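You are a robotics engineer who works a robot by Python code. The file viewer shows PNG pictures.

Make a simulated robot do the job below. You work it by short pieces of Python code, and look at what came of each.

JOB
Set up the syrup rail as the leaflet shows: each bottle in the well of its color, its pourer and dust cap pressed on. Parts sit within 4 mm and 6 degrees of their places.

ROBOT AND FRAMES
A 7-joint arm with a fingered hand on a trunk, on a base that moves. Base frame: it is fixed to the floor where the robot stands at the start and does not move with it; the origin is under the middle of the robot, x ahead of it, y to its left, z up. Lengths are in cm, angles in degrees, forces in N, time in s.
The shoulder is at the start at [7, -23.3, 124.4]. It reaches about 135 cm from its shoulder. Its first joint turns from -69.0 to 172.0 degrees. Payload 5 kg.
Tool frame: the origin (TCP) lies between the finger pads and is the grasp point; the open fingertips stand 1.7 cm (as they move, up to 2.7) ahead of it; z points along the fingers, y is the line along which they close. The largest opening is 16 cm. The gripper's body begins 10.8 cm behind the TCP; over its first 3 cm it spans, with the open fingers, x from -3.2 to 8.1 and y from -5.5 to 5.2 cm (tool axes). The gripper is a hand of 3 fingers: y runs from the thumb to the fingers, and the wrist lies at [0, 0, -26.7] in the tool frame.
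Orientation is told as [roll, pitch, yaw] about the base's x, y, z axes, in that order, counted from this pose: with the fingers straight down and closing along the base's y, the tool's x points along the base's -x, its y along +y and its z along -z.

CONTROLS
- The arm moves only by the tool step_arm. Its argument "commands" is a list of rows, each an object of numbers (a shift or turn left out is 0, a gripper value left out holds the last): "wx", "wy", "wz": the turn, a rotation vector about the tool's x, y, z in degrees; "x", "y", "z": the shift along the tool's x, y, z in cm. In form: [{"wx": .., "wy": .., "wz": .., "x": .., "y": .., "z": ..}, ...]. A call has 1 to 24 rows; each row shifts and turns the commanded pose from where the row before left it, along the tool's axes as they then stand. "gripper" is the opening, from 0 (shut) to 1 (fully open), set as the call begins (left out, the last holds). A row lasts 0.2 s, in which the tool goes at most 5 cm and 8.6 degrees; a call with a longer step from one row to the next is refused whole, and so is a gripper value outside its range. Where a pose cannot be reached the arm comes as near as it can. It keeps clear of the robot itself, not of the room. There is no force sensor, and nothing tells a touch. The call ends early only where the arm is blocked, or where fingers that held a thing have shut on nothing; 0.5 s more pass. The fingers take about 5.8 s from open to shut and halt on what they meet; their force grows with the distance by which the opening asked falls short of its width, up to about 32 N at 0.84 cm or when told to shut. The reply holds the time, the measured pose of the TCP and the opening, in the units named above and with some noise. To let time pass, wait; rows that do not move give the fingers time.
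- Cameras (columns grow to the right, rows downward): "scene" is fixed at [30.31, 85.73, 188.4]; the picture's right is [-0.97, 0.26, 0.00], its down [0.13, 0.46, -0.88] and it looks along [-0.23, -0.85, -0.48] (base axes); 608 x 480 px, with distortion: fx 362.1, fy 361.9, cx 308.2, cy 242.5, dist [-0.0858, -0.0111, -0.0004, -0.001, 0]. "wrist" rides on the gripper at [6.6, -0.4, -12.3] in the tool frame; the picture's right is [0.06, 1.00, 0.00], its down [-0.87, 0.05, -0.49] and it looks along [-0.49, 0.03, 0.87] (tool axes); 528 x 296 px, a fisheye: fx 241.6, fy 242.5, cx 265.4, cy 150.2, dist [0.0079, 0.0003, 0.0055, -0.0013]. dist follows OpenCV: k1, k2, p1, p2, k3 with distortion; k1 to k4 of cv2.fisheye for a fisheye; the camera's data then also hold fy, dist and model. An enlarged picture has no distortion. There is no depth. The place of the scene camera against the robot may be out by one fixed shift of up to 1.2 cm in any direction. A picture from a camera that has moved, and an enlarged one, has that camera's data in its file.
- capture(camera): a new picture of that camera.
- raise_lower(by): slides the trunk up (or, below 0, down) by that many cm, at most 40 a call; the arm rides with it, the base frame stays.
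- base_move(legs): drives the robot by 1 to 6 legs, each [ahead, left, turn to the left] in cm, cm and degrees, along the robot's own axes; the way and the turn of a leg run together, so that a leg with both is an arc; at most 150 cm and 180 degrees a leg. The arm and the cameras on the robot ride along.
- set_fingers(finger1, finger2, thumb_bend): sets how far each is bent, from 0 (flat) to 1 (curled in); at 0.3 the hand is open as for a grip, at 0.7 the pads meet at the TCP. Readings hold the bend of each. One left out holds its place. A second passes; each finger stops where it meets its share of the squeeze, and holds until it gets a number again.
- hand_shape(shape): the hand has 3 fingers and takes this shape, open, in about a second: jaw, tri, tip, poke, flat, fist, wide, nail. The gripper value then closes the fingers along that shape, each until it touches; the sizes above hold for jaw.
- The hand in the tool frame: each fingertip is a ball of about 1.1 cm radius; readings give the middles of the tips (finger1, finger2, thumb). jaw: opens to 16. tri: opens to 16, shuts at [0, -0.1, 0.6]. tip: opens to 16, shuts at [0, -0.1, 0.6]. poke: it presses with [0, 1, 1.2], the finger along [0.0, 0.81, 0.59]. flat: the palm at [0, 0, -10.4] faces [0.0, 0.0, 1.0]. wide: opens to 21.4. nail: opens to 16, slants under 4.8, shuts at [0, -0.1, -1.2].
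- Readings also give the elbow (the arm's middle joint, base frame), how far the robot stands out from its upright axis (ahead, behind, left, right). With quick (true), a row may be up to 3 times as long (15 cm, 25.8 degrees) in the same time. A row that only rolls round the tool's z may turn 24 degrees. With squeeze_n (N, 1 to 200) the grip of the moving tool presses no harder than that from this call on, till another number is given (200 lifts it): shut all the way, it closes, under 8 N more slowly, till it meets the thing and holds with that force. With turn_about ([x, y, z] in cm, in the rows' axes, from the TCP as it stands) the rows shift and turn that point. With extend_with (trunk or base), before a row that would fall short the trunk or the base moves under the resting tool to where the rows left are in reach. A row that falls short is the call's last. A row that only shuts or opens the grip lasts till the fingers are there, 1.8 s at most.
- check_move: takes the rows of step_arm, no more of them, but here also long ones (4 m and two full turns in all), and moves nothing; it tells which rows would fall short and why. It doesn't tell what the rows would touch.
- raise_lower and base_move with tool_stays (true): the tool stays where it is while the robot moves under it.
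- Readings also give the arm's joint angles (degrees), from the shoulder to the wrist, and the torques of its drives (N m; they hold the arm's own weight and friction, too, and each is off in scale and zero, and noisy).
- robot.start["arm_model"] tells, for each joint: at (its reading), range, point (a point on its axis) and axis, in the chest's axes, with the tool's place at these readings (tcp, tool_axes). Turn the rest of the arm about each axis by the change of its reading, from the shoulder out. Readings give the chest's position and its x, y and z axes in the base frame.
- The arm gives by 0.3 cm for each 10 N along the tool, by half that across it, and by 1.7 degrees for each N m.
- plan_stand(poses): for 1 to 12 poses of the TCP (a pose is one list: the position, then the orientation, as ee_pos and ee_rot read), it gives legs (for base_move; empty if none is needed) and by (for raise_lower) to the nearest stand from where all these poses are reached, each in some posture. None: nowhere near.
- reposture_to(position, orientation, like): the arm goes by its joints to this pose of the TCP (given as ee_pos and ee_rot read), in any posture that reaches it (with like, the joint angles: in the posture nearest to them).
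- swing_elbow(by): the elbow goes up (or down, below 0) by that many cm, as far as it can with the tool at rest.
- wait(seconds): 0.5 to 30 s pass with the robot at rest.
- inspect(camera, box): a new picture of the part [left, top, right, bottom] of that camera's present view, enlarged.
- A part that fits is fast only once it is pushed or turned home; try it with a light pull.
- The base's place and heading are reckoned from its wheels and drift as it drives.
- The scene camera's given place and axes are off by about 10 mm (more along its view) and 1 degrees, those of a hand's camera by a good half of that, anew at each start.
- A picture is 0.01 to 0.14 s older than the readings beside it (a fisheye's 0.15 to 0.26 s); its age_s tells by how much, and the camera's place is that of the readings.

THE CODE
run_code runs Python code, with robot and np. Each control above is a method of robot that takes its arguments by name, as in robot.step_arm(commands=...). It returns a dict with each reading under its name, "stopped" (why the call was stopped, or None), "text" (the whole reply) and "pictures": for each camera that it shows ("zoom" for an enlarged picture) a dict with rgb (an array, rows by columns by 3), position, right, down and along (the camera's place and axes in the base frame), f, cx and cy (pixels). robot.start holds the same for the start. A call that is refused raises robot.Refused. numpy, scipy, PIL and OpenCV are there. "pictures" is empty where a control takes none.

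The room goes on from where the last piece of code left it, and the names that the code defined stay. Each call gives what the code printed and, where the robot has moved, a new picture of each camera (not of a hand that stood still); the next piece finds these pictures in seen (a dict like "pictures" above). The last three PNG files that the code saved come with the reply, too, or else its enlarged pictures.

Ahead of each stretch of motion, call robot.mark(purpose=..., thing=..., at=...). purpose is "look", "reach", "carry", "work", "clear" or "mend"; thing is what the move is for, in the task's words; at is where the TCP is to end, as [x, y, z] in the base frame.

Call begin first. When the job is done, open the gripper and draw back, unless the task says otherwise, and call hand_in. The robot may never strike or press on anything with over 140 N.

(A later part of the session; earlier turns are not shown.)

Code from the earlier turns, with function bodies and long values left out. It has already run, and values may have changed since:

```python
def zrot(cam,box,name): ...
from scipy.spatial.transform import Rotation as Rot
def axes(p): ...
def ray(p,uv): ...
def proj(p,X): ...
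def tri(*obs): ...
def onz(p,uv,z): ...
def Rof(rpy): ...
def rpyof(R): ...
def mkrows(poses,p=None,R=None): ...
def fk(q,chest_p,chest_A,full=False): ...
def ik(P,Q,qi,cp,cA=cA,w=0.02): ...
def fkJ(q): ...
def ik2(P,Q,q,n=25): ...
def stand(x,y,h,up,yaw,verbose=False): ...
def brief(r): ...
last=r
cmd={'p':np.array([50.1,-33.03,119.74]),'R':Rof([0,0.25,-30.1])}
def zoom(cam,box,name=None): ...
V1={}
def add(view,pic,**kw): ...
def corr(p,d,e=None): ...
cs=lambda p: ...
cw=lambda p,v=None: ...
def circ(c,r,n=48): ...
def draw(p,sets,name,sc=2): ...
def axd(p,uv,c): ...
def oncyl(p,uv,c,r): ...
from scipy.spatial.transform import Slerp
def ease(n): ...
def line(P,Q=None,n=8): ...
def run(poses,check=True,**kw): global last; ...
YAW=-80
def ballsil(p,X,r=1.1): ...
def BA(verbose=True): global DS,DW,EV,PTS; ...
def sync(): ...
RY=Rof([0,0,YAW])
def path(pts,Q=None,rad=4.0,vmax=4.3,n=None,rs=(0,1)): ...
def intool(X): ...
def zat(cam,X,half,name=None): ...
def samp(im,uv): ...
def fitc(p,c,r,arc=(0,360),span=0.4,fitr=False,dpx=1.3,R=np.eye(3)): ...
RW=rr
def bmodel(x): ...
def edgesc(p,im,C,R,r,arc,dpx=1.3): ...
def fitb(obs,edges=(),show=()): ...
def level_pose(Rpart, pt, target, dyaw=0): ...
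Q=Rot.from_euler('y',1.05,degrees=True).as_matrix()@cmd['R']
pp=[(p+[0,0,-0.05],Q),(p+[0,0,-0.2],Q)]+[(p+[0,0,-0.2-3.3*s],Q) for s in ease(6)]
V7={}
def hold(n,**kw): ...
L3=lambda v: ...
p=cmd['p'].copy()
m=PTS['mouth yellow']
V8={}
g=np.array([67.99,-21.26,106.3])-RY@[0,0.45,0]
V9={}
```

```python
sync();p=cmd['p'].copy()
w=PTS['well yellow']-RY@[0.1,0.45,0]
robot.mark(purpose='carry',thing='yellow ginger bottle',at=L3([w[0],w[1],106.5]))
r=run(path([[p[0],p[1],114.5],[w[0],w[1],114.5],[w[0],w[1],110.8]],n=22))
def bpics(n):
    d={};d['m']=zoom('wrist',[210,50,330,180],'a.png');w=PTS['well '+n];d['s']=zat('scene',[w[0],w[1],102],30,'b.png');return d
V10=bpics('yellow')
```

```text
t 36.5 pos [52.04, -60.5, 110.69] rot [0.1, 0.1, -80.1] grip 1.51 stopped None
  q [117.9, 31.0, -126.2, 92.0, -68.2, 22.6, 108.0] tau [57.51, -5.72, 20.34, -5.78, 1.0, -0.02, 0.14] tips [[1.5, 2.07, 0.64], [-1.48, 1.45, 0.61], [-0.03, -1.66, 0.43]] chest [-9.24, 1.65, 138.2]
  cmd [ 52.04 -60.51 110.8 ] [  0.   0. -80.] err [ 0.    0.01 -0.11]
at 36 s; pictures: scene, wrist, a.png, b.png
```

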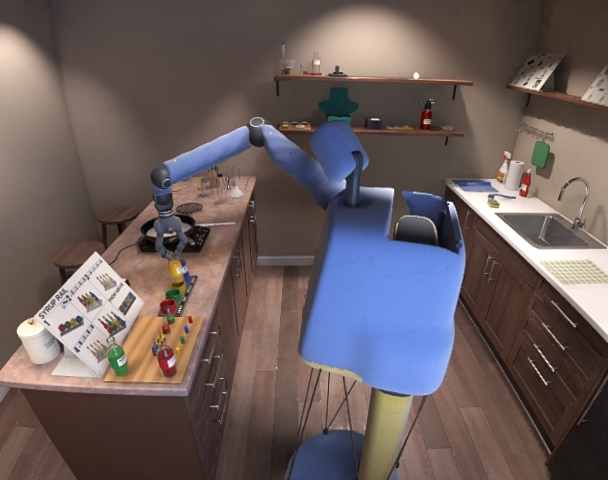

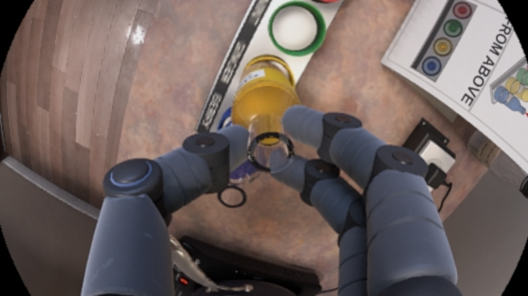

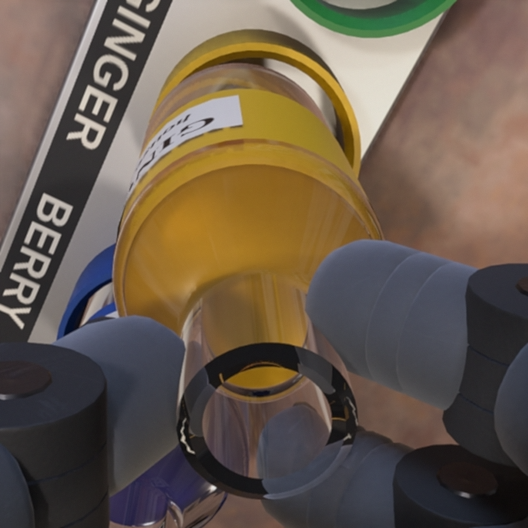

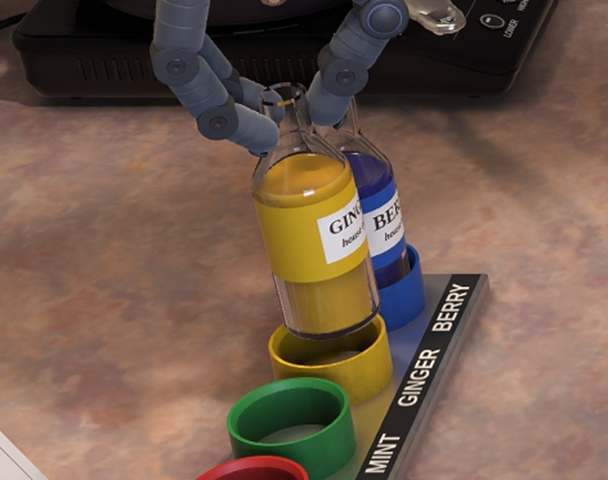

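```python
pw,pS=cw(V10['m']),cs(V10['s'])
x,M=fitb([(pw,'m',(267,419)),(pw,'l1',(243,125)),(pw,'l2',(239,96)),(pS,'m',(283,95)),(pS,'l1',(317,220)),(pS,'l2',(327,265))],
 [(pS,14.9,2.63,(322,340)),(pS,14.9,2.63,(295,333)),(pS,14.9,2.63,(366,325)),(pw,14.9,2.63,(238,63)),(pw,14.9,2.63,(187,79)),(pw,14.9,2.63,(295,83))],[(pw,'a.png')])
V10['b']=zat('wrist',[50.8,-67.5,107.15],35,'b.png');print(fitc(cw(V10['b']),[50.8,-67.5,107.15],1.285,fitr=True))
V10['g']=zat('wrist',PTS['well green'],40);print(fitc(cw(V10['g']),PTS['well green'],RW,fitr=True,span=.2),PTS['well green'])
```

```text
mouth [ 52.41 -60.26 111.5 ] in tool [ 0.18  0.41 -0.81] tilt [-0.77  1.69] label 104.2 bottom [ 51.97 -60.46  96.5 ] rms 0.63
(array([ 50.91, -67.77, 107.15]), np.float64(1.299179047678717), np.float64(7.342171136359258))
(array([ 54.31, -53.39,  95.17]), np.float64(3.248267445574263), np.float64(10.266183515740193)) [ 54.22 -53.15  95.17]
at 36 s; pictures: a.png, b.png
```

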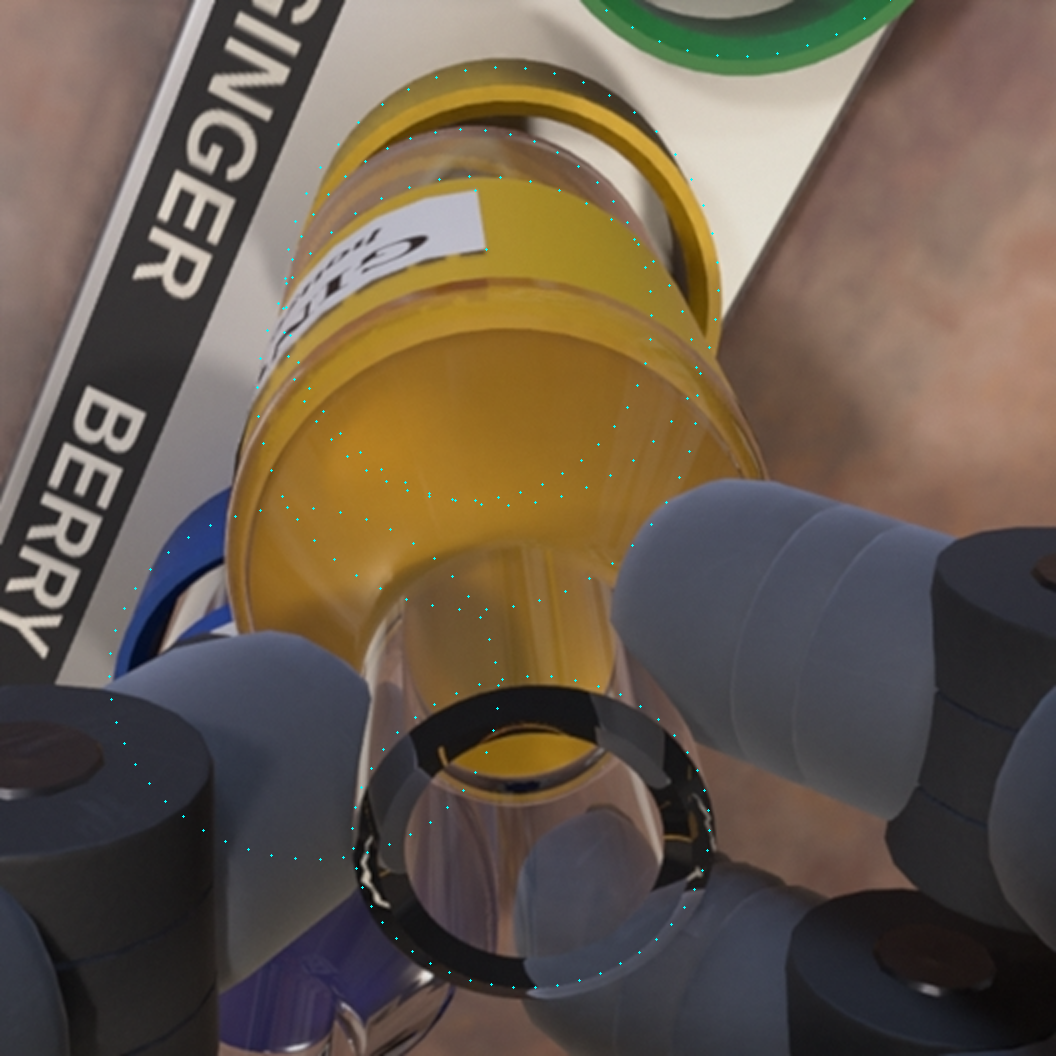

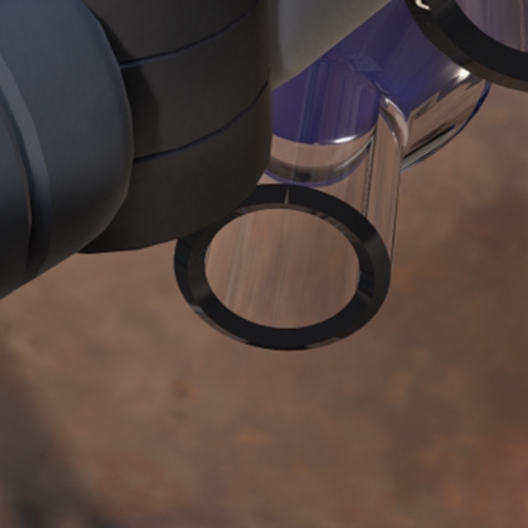

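```python
def put_bottle(x,M,wxy,floor=92.05):
    sync()
    P,Q=level_pose(bmodel(x)[0],M['b'],[wxy[0],wxy[1],95.5],106-x[5]);print(P,rpyof(Q))
    sl=Slerp([0,1],Rot.from_matrix([cmd['R'],Q]))
    pp=[(cmd['p']+(P-cmd['p'])*[a,a,b],sl(a).as_matrix()) for a,b in ((.25,.1),(.7,.35),(.95,.65),(1,1))]
    pp+=[(P+[0,0,(floor-95.5)*s],Q) for s in (.12,.27,.47,.68,.86,.96,1)]
    return run(pp)
put_bottle(x,M,(52.53,-60.53))
V11=bpics('yellow')
```

```text
[ 52.19 -60.77 109.68] [  1.8    0.46 -78.18]
t 39.7 pos [52.2, -60.67, 106.44] rot [2.0, 0.3, -78.1] grip 1.54 stopped None
  q [115.0, 32.4, -126.5, 92.9, -64.4, 19.1, 106.9] tau [58.79, -5.41, 21.69, -4.59, 0.76, -0.27, 0.21] tips [[1.5, 2.07, 0.64], [-1.48, 1.45, 0.61], [-0.03, -1.66, 0.43]] chest [-9.26, 1.82, 138.31]
  cmd [ 52.19 -60.77 106.23] [  1.8    0.46 -78.18] err [0.01 0.1  0.21]
at 40 s; pictures: scene, wrist, a.png, b.png
```

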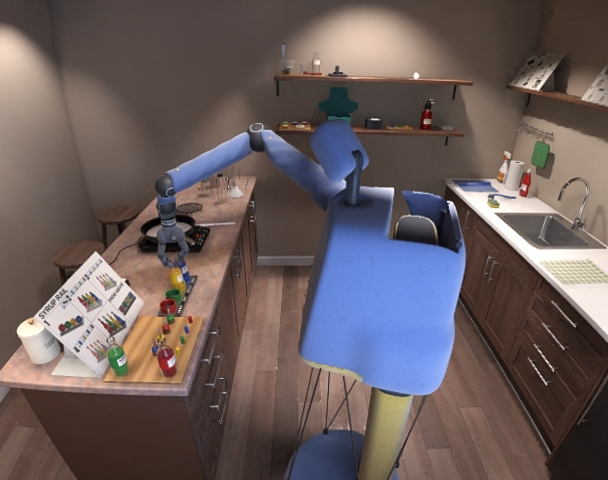

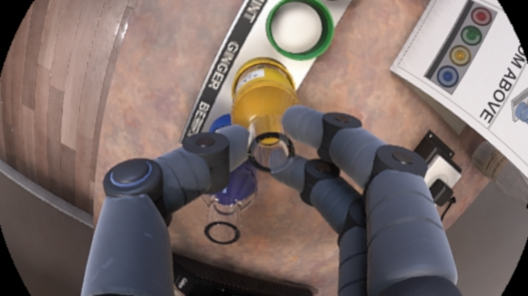

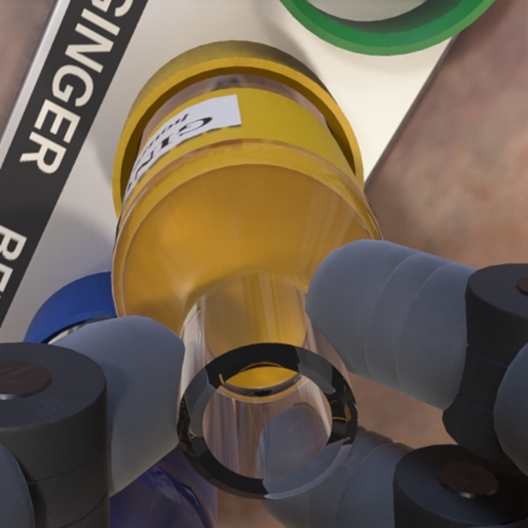

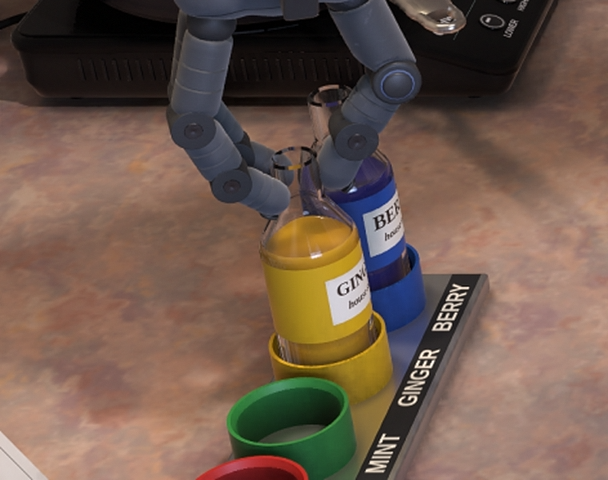

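```python
def next_bottle(prev,name,mxy):
    p=np.array(last['ee_pos'])
    robot.mark(purpose='clear',thing=prev,at=L3([p[0],p[1],112]))
    hold(1,gripper=0.25)
    sync();p=cmd['p'].copy()
    g=np.array([mxy[0],mxy[1],106.3])-RY@[0,0.45,0]
    robot.mark(purpose='reach',thing=name,at=L3(g))
    run(path([[p[0],p[1],113.5],[g[0],g[1],113.5],g],RY,rs=(0.1,0.8),n=23))
    pic=zoom('wrist',[210,50,330,180],'c.png');c=fitc(cw(pic),[mxy[0],mxy[1],107.12],1.285,span=.4)[0]
    t=intool(c);print('mouth',c,'in tool',t)
    assert abs(t[0])<0.35 and abs(t[1]-.45)<0.35
    hold(1,gripper=0,squeeze_n=24)
next_bottle('yellow ginger bottle','green mint bottle',(69.85,-13.5))
zoom('wrist',[210,50,330,180],'a.png');zat('scene',[69.85,-13.5,102],36,'b.png');
```

```text
t 41.2 pos [52.1, -60.76, 106.44] rot [2.0, 0.3, -78.2] grip 3.97 stopped None
  q [114.9, 32.4, -126.5, 92.9, -64.4, 19.1, 106.8] tau [54.79, -5.87, 19.01, -5.37, 1.1, -0.03, 0.17] tips [[1.44, 3.06, 0.62], [-1.52, 3.1, 0.69], [0.0, -3.26, 0.49]] chest [-9.3, 1.85, 138.31]
  cmd [ 52.19 -60.77 106.23] [  1.8    0.46 -78.18] err [-0.09  0.01  0.21]
t 46.8 pos [69.51, -13.58, 106.24] rot [0.4, 0.1, -79.8] grip 3.93 stopped None
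  q [109.2, -7.1, -113.7, 78.7, -67.4, 23.1, 136.4] tau [56.35, 8.58, 19.79, -5.23, 1.4, -0.18, 0.26] tips [[1.52, 3.07, 0.61], [-1.52, 3.1, 0.69], [0.0, -3.26, 0.49]] chest [-9.14, 2.11, 138.25]
  cmd [ 69.41 -13.58 106.3 ] [  0.   0. -80.] err [ 0.1  -0.   -0.06]
mouth [ 69.9  -13.51 107.12] in tool [ 0.    0.41 -0.88]
t 48.3 pos [69.51, -13.58, 106.2] rot [0.4, 0.1, -79.8] grip 1.55 stopped None
  q [109.1, -7.1, -113.7, 78.7, -67.4, 23.1, 136.4] tau [56.51, 8.86, 19.56, -5.11, 0.85, -0.16, 0.26] tips [[1.5, 2.0, 0.62], [-1.56, 1.91, 0.6], [0.07, -1.55, 0.37]] chest [-9.13, 2.11, 138.24]
  cmd [ 69.41 -13.58 106.3 ] [  0.   0. -80.] err [ 0.1 -0.  -0.1]
at 48 s; pictures: scene, wrist, c.png, a.png, b.png
```

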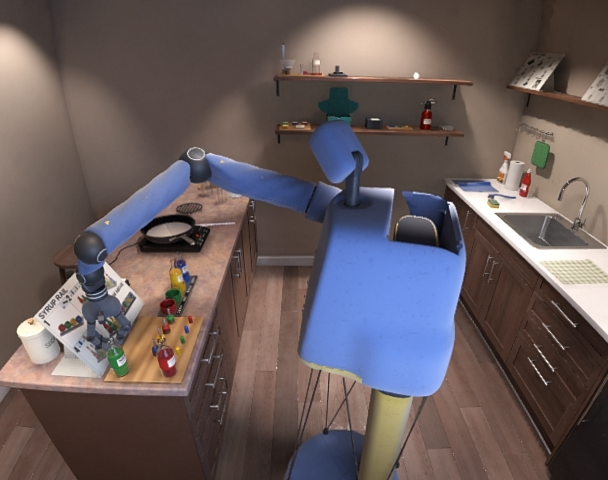

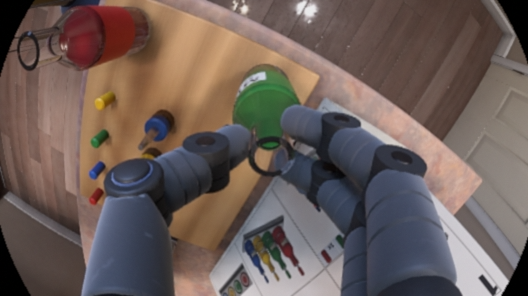

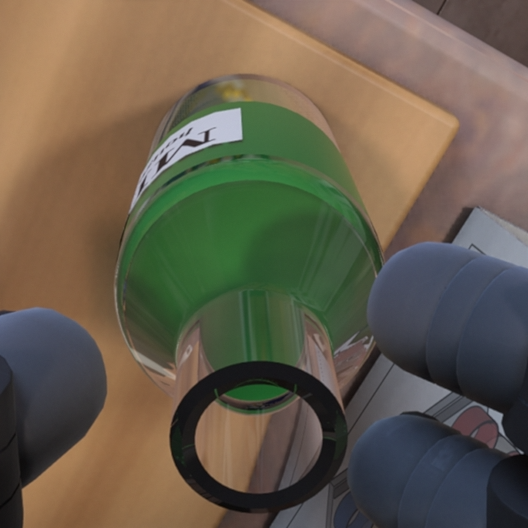

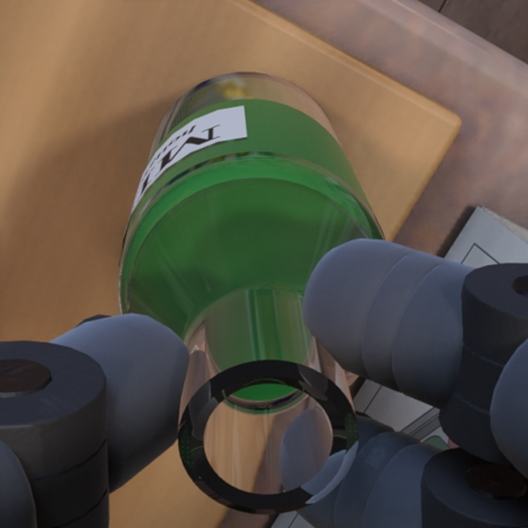

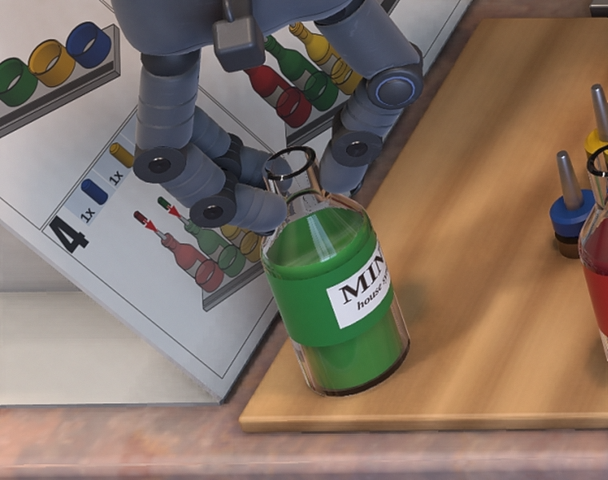

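```python
sync();p=cmd['p'].copy()
w=np.array([54.28,-53.3,0])-RY@[0.0,0.45,0]
robot.mark(purpose='carry',thing='green mint bottle',at=L3([w[0],w[1],106.3]))
r=run(path([[p[0],p[1],115],[w[0],w[1],115],[w[0],w[1],110.6]],Rof([1.5,0,YAW]),n=22))
V12=bpics('green')
V12['g']=zat('wrist',PTS['well red'],40);print(fitc(cw(V12['g']),PTS['well red'],RW,fitr=True,span=.25),PTS['well red'])
V12['b']=zat('wrist',[52.5,-60.5,107.15],35);print(fitc(cw(V12['b']),[52.5,-60.5,107.15],1.285,fitr=True))
```

```text
t 54.0 pos [53.8, -53.3, 110.55] rot [1.6, 0.1, -79.7] grip 1.4 stopped None
  q [116.7, 28.9, -122.2, 96.1, -67.5, 20.2, 114.9] tau [57.3, -4.48, 21.71, -4.29, 0.73, -0.09, 0.34] tips [[1.5, 2.0, 0.62], [-1.56, 1.91, 0.6], [0.02, -1.66, 0.46]] chest [-9.18, 1.82, 138.37]
  cmd [ 53.84 -53.38 110.6 ] [  1.5   0.  -80. ] err [-0.04  0.08 -0.05]
(array([ 56.05, -46.14,  95.17]), np.float64(3.2460299250178855), np.float64(9.055939770744764)) [ 55.96 -45.99  95.17]
(array([ 52.58, -60.44, 107.15]), np.float64(1.300477332141509), np.float64(5.4847228875213165))
at 54 s; pictures: scene, wrist, a.png, b.png
```

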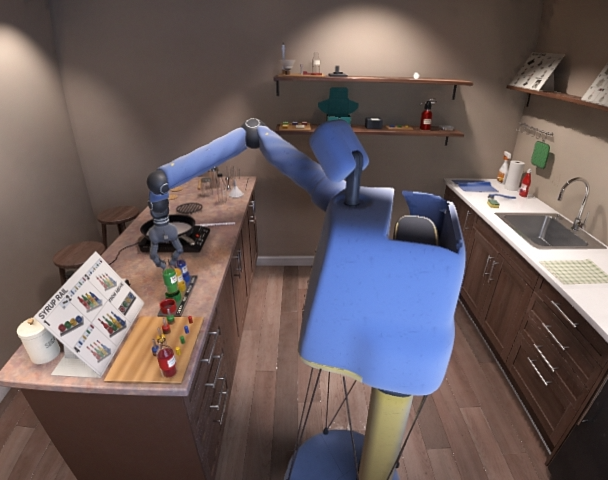

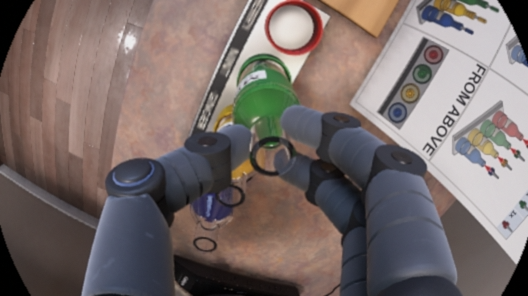

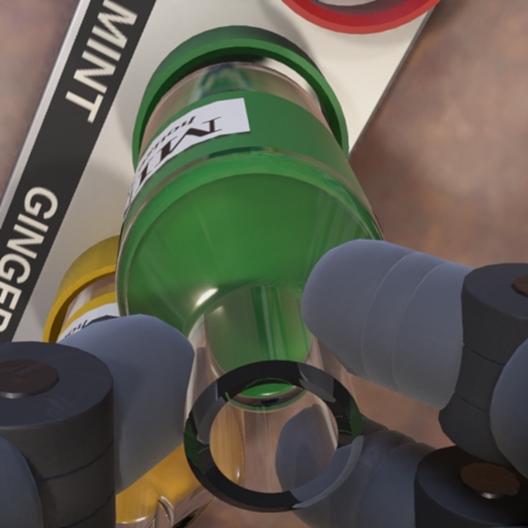

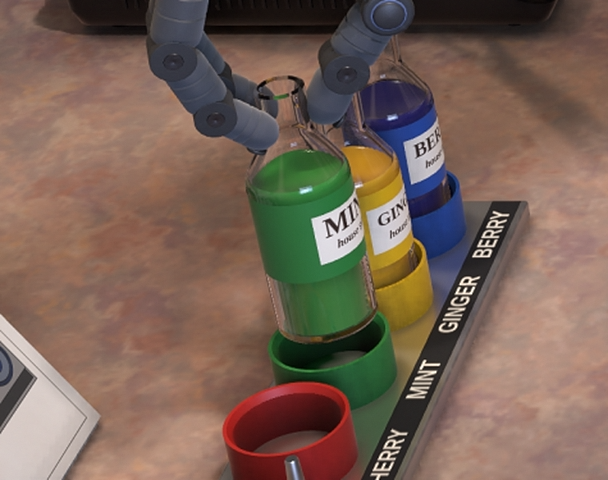

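```python
pw,pS=cw(V12['m']),cs(V12['s'])
x,M=fitb([(pw,'m',(273.5,435)),(pw,'l1',(249,131)),(pw,'l2',(243,99)),(pS,'m',(280,88)),(pS,'l1',(311,219)),(pS,'l2',(321,265))],
 [(pS,14.9,2.63,(318,343)),(pS,14.9,2.63,(288,337)),(pS,14.9,2.63,(362,327)),(pw,14.9,2.63,(235,63)),(pw,14.9,2.63,(180,82)),(pw,14.9,2.63,(295,83))],[(pw,'c.png')])
assert np.abs(x[3:5]).max()<3
put_bottle(x,M,(54.29,-53.3),floor=92.1)
V13=bpics('green')
```

```text
mouth [ 54.23 -53.32 111.55] in tool [-0.09  0.45 -0.99] tilt [0.47 0.49] label 103.8 bottom [ 54.1  -53.19  96.55] rms 0.4
[ 53.87 -53.31 109.5 ] [  1.9   -0.55 -77.84]
t 56.4 pos [53.88, -53.34, 106.05] rot [2.1, -0.4, -77.9] grip 1.4 stopped None
  q [113.9, 28.7, -123.2, 96.4, -64.9, 16.9, 113.8] tau [58.43, -3.4, 22.26, -4.71, 1.16, -0.2, 0.26] tips [[1.5, 2.0, 0.62], [-1.56, 1.91, 0.6], [0.02, -1.66, 0.46]] chest [-9.16, 1.82, 138.39]
  cmd [ 53.87 -53.31 106.1 ] [  1.9   -0.55 -77.84] err [ 0.01 -0.03 -0.05]
at 56 s; pictures: scene, wrist, c.png, a.png, b.png
```

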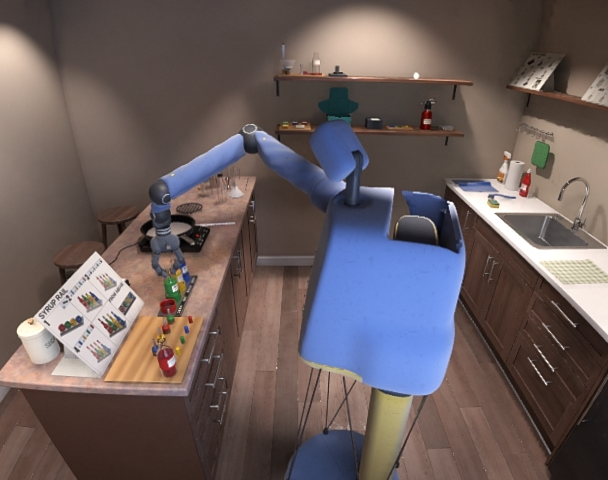

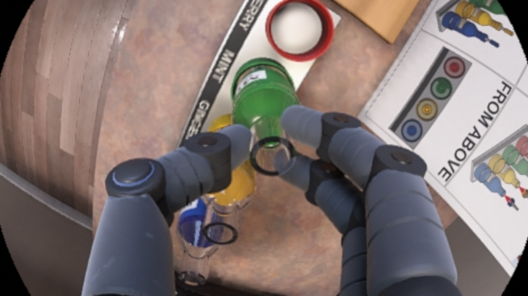

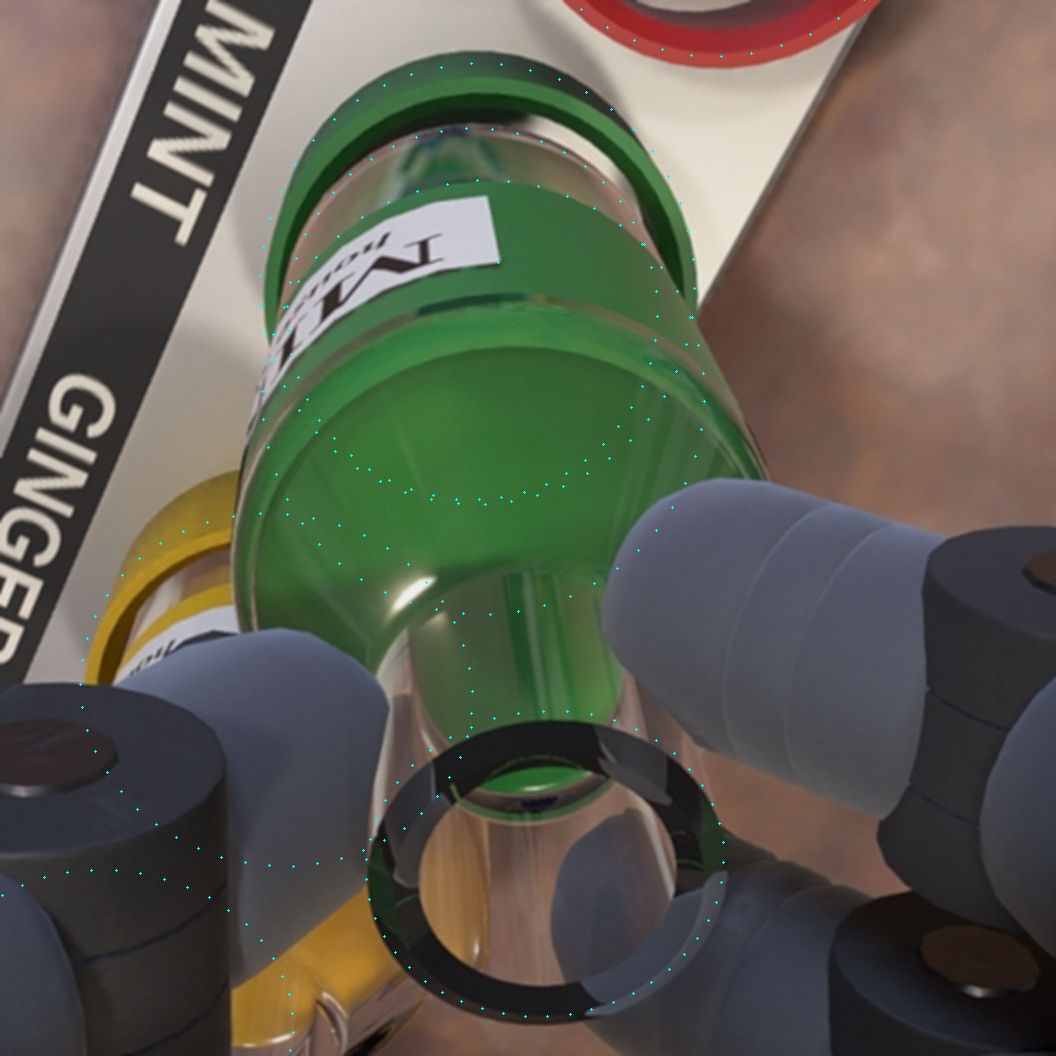

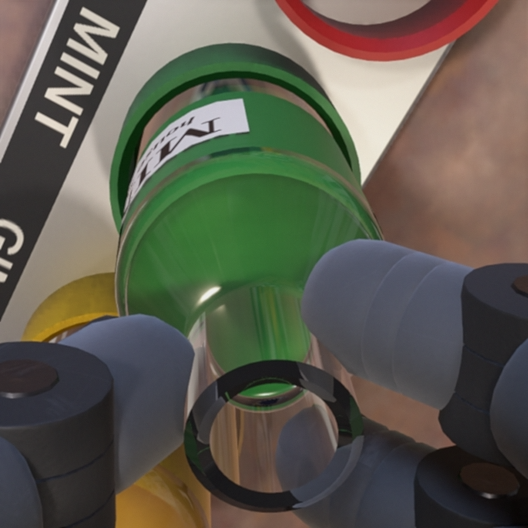

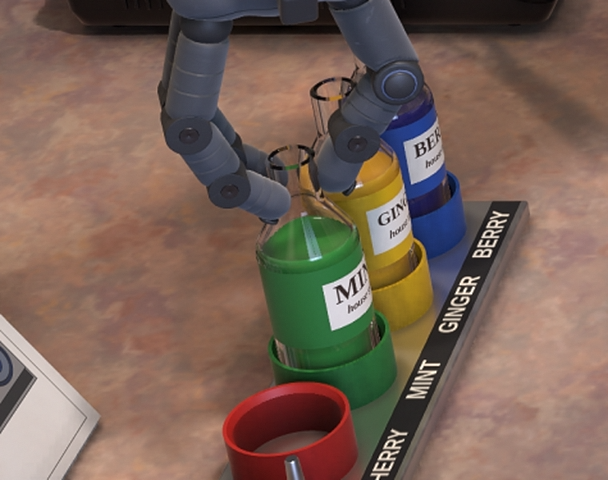

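```python
next_bottle('green mint bottle','red cherry bottle',(53.28,-9.42))
assert last['grip_width']>1.1
sync();p=cmd['p'].copy()
w=np.array([56.03,-46.1,0])-RY@[0.0,0.45,0]
robot.mark(purpose='carry',thing='red cherry bottle',at=L3([w[0],w[1],106.3]))
r=run(path([[p[0],p[1],116.5],[w[0],w[1],116.5],[w[0],w[1],110.6]],Rof([1.8,0,YAW+1.5]),n=22))
V14=bpics('red')
V14['b']=zat('wrist',[54.3,-53.3,107.15],35);print(fitc(cw(V14['b']),[54.3,-53.3,107.15],1.285,fitr=True))
```

```text
t 57.6 pos [53.74, -53.15, 106.14] rot [2.2, -0.3, -77.8] grip 4.2 stopped None
  q [113.9, 28.7, -123.1, 96.4, -64.9, 16.8, 113.8] tau [56.09, -1.52, 20.57, -5.16, 0.88, 0.2, 0.37] tips [[1.52, 3.19, 0.61], [-1.53, 3.08, 0.59], [0.04, -3.18, 0.46]] chest [-9.2, 1.85, 138.39]
  cmd [ 53.87 -53.31 106.1 ] [  1.9   -0.55 -77.84] err [-0.13  0.16  0.04]
t 62.8 pos [52.77, -9.67, 106.49] rot [0.2, -0.1, -79.9] grip 4.2 stopped None
  q [111.1, 0.0, -108.3, 105.8, -66.8, 14.9, 155.6] tau [50.13, 6.28, 18.99, -4.16, 0.97, 0.07, 0.02] tips [[1.52, 3.14, 0.5], [-1.53, 3.08, 0.59], [0.04, -3.18, 0.46]] chest [-9.13, 2.2, 138.33]
  cmd [ 52.84  -9.5  106.3 ] [  0.   0. -80.] err [-0.07 -0.17  0.19]
mouth [ 53.33  -9.55 107.12] in tool [ 0.02  0.58 -0.63]
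t 64.6 pos [52.81, -9.69, 106.44] rot [0.4, -0.2, -80.0] grip 1.55 stopped None
  q [111.1, 0.0, -108.3, 105.9, -66.8, 14.8, 155.6] tau [51.58, 7.26, 19.9, -4.6, 0.83, 0.01, 0.19] tips [[1.47, 2.04, 0.73], [-1.46, 1.63, 0.62], [-0.05, -1.7, 0.36]] chest [-9.09, 2.19, 138.33]
  cmd [ 52.84  -9.5  106.3 ] [  0.   0. -80.] err [-0.03 -0.19  0.14]
t 69.5 pos [55.68, -46.27, 110.5] rot [2.0, -0.1, -78.3] grip 1.56 stopped None
  q [116.0, 24.4, -119.9, 98.0, -66.6, 19.2, 120.3] tau [58.72, -0.51, 23.07, -5.58, 0.99, -0.19, 0.28] tips [[1.51, 1.97, 0.59], [-1.55, 1.71, 0.55], [-0.05, -1.7, 0.36]] chest [-9.21, 1.75, 138.29]
  cmd [ 55.59 -46.18 110.6 ] [  1.8   0.  -78.5] err [ 0.09 -0.09 -0.1 ]
(array([ 54.28, -53.13, 107.15]), np.float64(1.2918210126781149), np.float64(6.279493163070006))
at 69 s; pictures: scene, wrist, c.png, a.png, b.png
```

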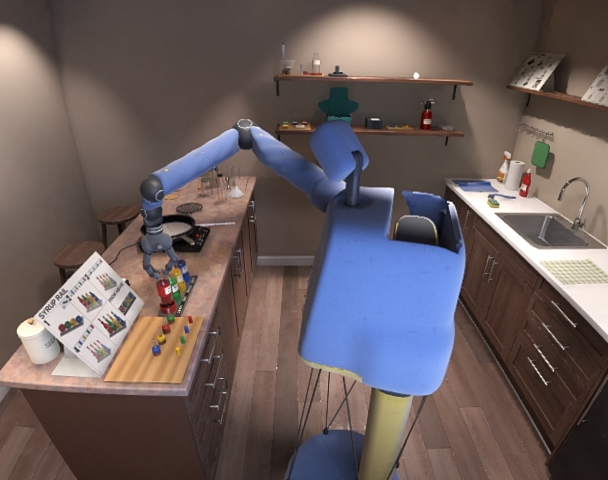

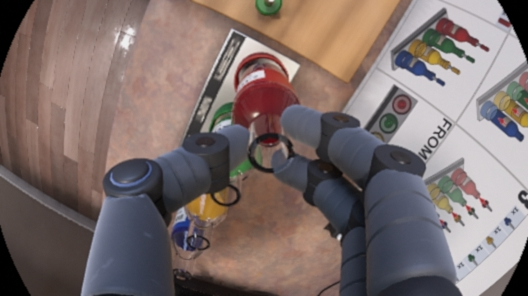

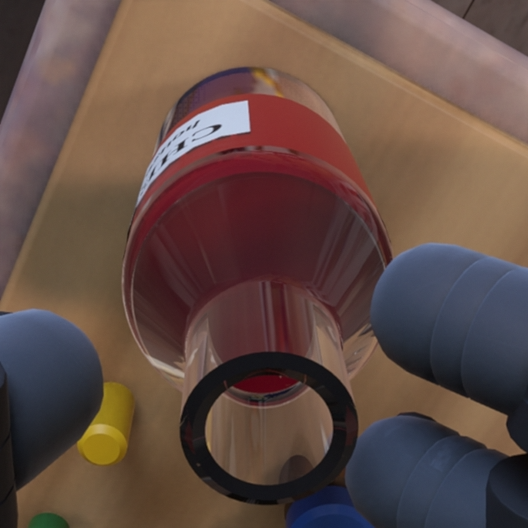

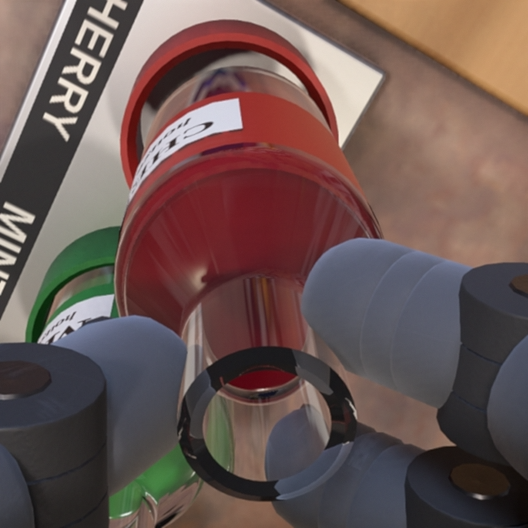

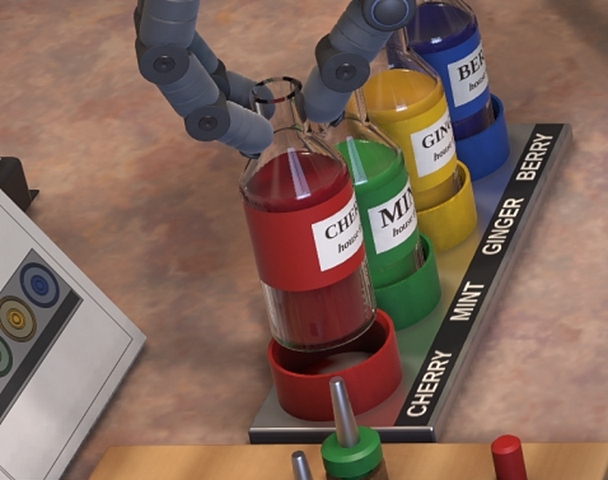

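```python
pw,pS=cw(V14['m']),cs(V14['s'])
x,M=fitb([(pw,'m',(267,423)),(pw,'l1',(243,128)),(pw,'l2',(239,99)),(pS,'m',(276,90)),(pS,'l1',(311,225)),(pS,'l2',(321,271))],
 [(pS,14.9,2.63,(314,351)),(pS,14.9,2.63,(284,345)),(pS,14.9,2.63,(360,335)),(pw,14.9,2.63,(235,66)),(pw,14.9,2.63,(182,83)),(pw,14.9,2.63,(293,86))])
assert np.abs(x[3:5]).max()<3
put_bottle(x,M,(56.03,-46.08),floor=92.1)
V15=bpics('red')
V15['p']=zoom('scene',[143,308,203,362],'c.png')
```

```text
mouth [ 56.02 -46.03 111.25] in tool [ 0.17  0.4  -0.74] tilt [-0.51 -0.48] label 106.7 bottom [ 56.14 -46.16  96.25] rms 0.31
[ 55.69 -46.31 109.75] [  1.44   0.6  -79.18]
t 72.1 pos [55.86, -46.15, 106.48] rot [1.8, 0.6, -79.1] grip 1.56 stopped None
  q [113.0, 24.2, -120.7, 97.4, -64.9, 17.4, 121.0] tau [61.0, -1.51, 21.8, -4.21, 1.37, -0.12, 0.33] tips [[1.51, 1.97, 0.59], [-1.55, 1.71, 0.55], [-0.05, -1.7, 0.36]] chest [-9.18, 1.87, 138.47]
  cmd [ 55.69 -46.31 106.35] [  1.44   0.6  -79.18] err [0.17 0.16 0.13]
at 72 s; pictures: scene, wrist, a.png, b.png, c.png
```

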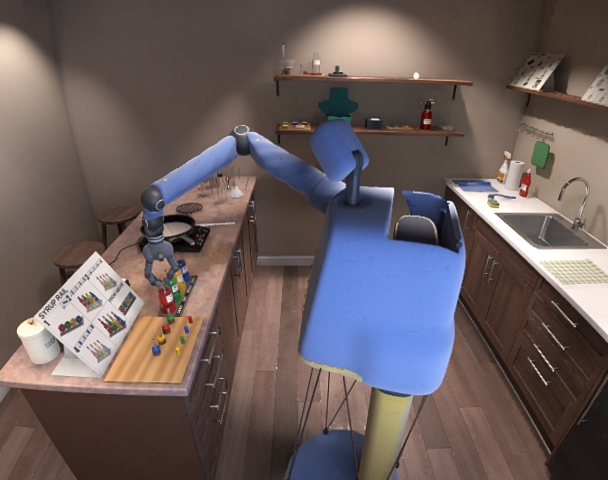

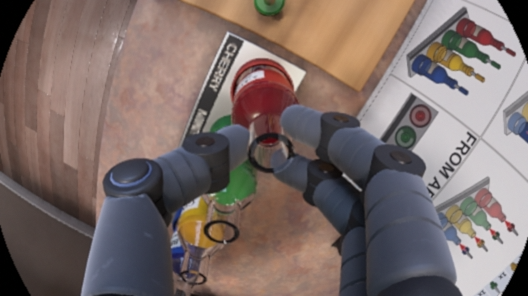

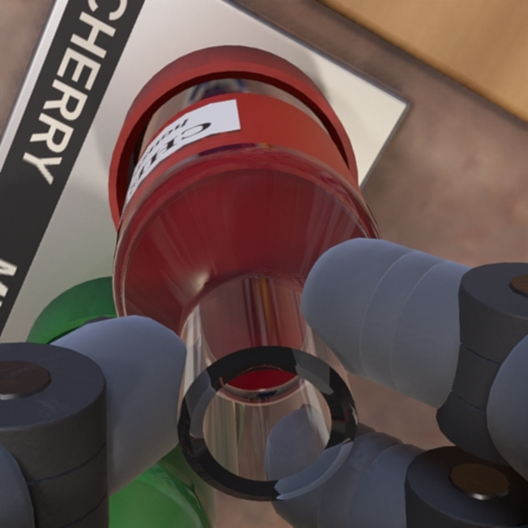

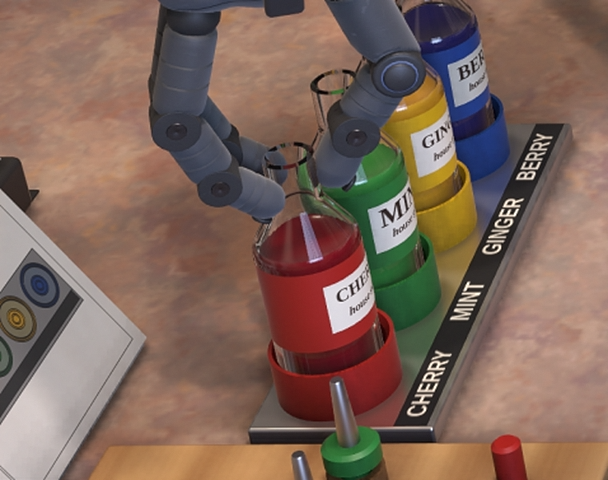

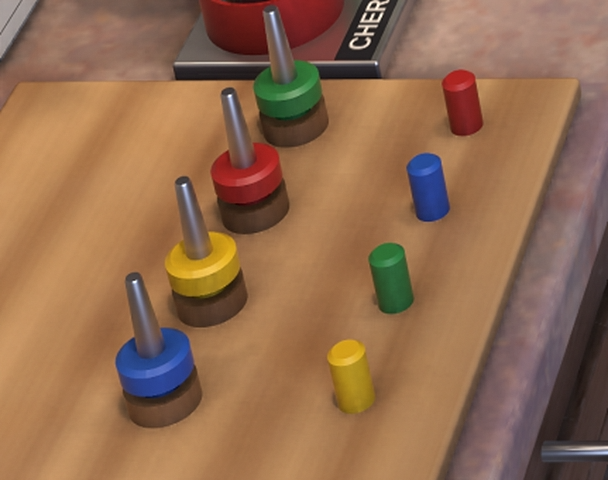

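```python
pS=cs(V15['p']);t=PTS['tip blue']
print('sides',[axd(pS,uv,t) for uv in ((133,277),(117,365),(191,350),(125,408),(201,392),(136,345),(161,340),(126,279),(140,276),(150,351))])
print('front',[oncyl(pS,uv,t,1.45) for uv in ((157,375),(160,395),(163,403),(166,427))])
pw=cw(V8['p']);print(tri((pS,(133,277)),(pw,(230.5,220))))
for z in (94.9,95.1,95.3): print(z,fitc(pw,[t[0],t[1],z],1.42,span=.25,fitr=True),fitc(cw(V1['s2'],'V1'),[t[0],t[1],z],1.42,span=.25,fitr=True))
c=PTS['cap yellow']
print('cap',[axd(pS,uv,c) for uv in ((345,351),(329,362),(365,354),(337,402),(374,395))],[oncyl(pS,uv,c,.72) for uv in ((350,366),(356,413))])
sets=[circ([t[0],t[1],z],r) for z,r in ((99.1,.27),(95.2,1.25),(95.0,1.45),(94.0,1.45),(93.5,1.5),(92.15,1.5))]+[circ([c[0],c[1],z],r,24) for z,r in ((94.95,.55),(92.15,.72))]
draw(pS,sets,'a.png');draw(pw,sets,'b.png')
zrot('wrist',[435,170,510,250],'c.png');
```

```text
sides [(0.0, 99.11), (1.4, 94.91), (1.43, 94.39), (1.53, 92.54), (1.41, 92.0), (0.53, 95.6), (0.42, 95.42), (0.27, 99.12), (0.26, 99.05), (0.08, 95.04)]
front [(102.8, 94.94), (99.7, 93.85), (101.0, 93.38), (96.3, 92.06)]
(array([ 58.53, -20.05,  99.01]), array([0.01, 0.01]))
94.9 (array([ 58.55, -20.03,  94.9 ]), np.float64(1.442066419803338), np.float64(7.215038426123974)) (array([ 58.48, -19.93,  94.9 ]), np.float64(1.4504879471950107), np.float64(7.435768852210699))
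95.1 (array([ 58.61, -19.99,  95.1 ]), np.float64(1.4311029214770175), np.float64(7.214917243628969)) (array([ 58.4 , -19.98,  95.1 ]), np.float64(1.4431287654318579), np.float64(7.435605569870464))
95.3 (array([ 58.66, -19.95,  95.3 ]), np.float64(1.4202580656342512), np.float64(7.215176039699198)) (array([ 58.33, -20.04,  95.3 ]), np.float64(1.4348173126575756), np.float64(7.435665901700556))
cap [(0.04, 94.96), (0.73, 94.64), (0.7, 94.49), (0.76, 92.38), (0.7, 92.14)] [(103.4, 94.74), (90.3, 92.12)]
at 72 s; pictures: a.png, b.png, c.png
```

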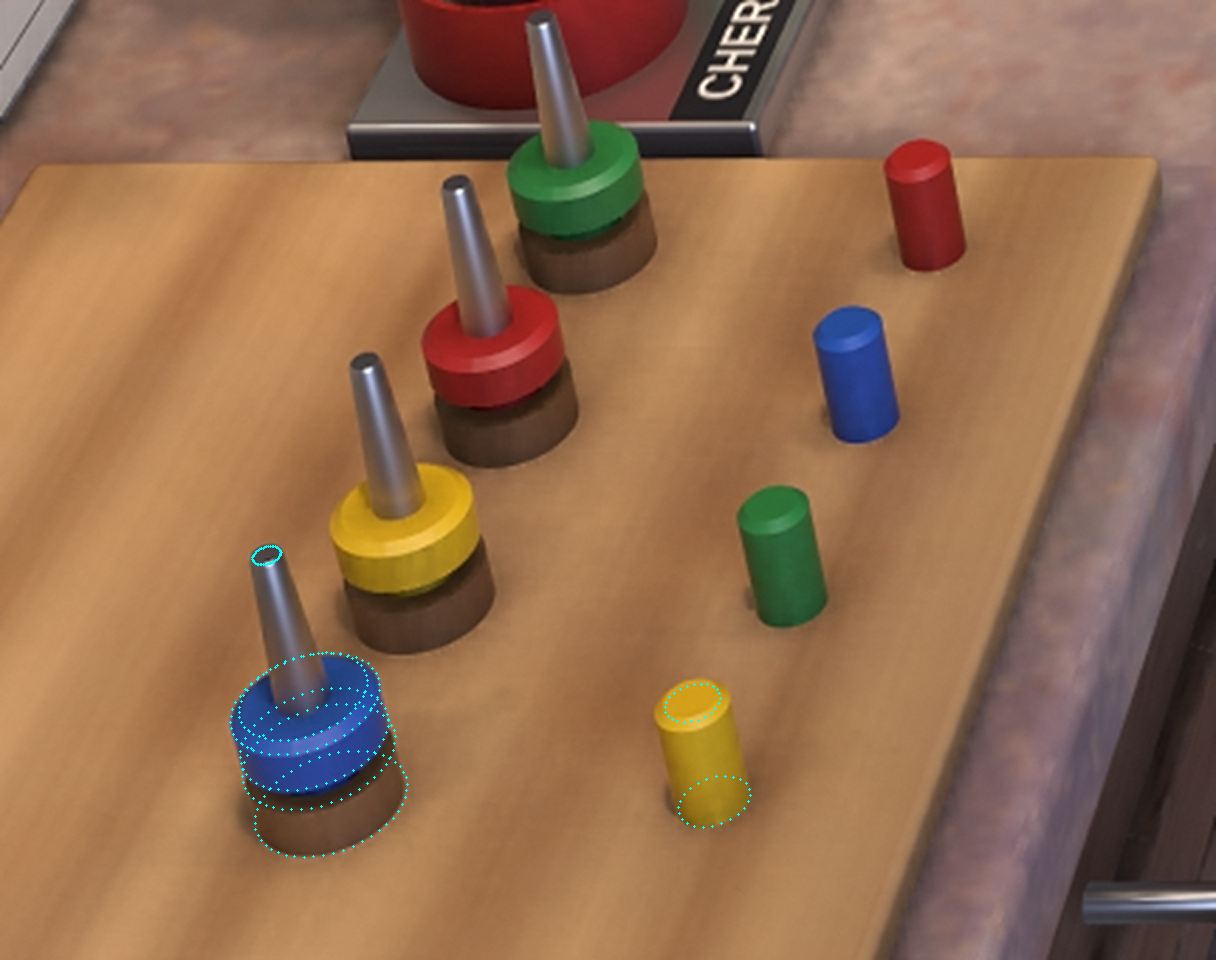

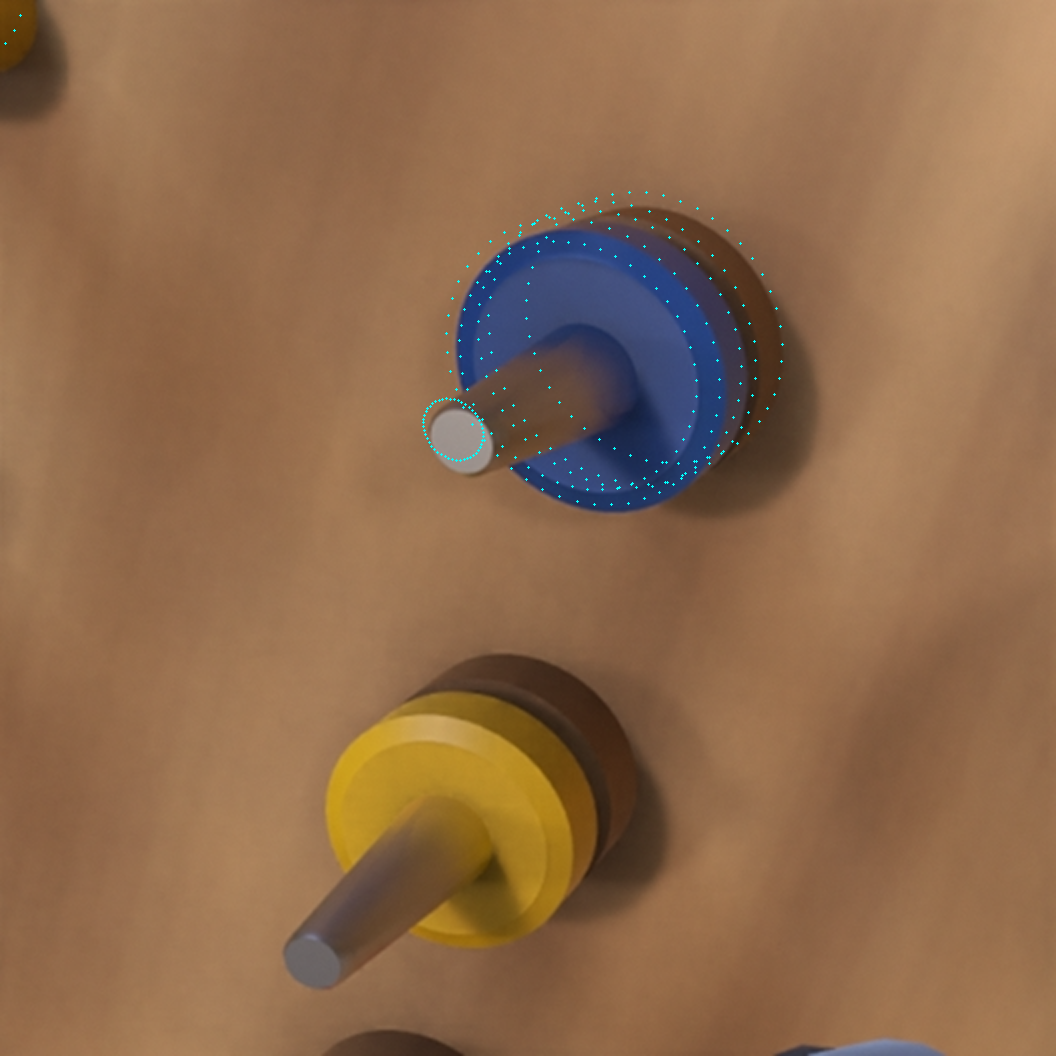

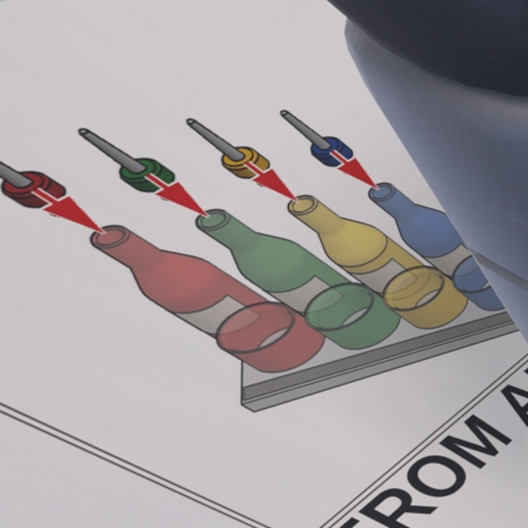

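```python
RP=Rof([0,0,-94])
p=np.array(last['ee_pos'])
robot.mark(purpose='clear',thing='red cherry bottle',at=L3([p[0],p[1],112]))
hold(1,gripper=0.26)
sync();p=cmd['p'].copy()
g=np.array([58.53,-20.03,95.2])-RP@[0,0.39,0]
robot.mark(purpose='reach',thing='blue pourer',at=L3(g))
run(path([[p[0],p[1],112.5],[g[0],g[1],107],g],RP,rs=(0.12,0.75),n=18))
def ppics(X):
    d={};d['m']=zoom('wrist',[215,105,320,210],'a.png');d['s']=zat('scene',X,20,'b.png');return d
P1=ppics([58.5,-20,96])
c=fitc(cw(P1['m']),[58.53,-20.03,94.9],1.445,span=.25,fitr=True);print(c,intool(c[0]))
```

```text
t 73.2 pos [55.84, -46.17, 106.44] rot [1.9, 0.6, -79.1] grip 4.2 stopped None
  q [113.0, 24.3, -120.6, 97.4, -64.8, 17.3, 120.9] tau [54.33, -1.06, 19.72, -4.01, 0.87, -0.05, 0.27] tips [[1.45, 3.12, 0.55], [-1.47, 3.11, 0.66], [-0.04, -3.3, 0.51]] chest [-9.22, 1.89, 138.46]
  cmd [ 55.69 -46.31 106.35] [  1.44   0.6  -79.18] err [0.15 0.14 0.09]
t 77.1 pos [58.04, -20.03, 95.03] rot [0.2, 0.1, -93.7] grip 4.24 stopped None
  q [102.4, 4.4, -115.2, 96.9, -64.5, 9.0, 155.7] tau [58.06, 4.16, 19.97, -1.87, 0.74, 0.1, 0.51] tips [[1.45, 3.12, 0.55], [-1.47, 3.11, 0.66], [-0.04, -3.3, 0.51]] chest [-9.09, 1.98, 138.31]
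  cmd [ 58.14 -20.    95.2 ] [  0.   0. -94.] err [-0.1  -0.03 -0.17]
(array([ 58.47, -19.88,  94.9 ]), np.float64(1.4155528626809604), np.float64(5.296602378181145)) [0.18 0.42 0.13]
at 77 s; pictures: scene, wrist, a.png, b.png
```

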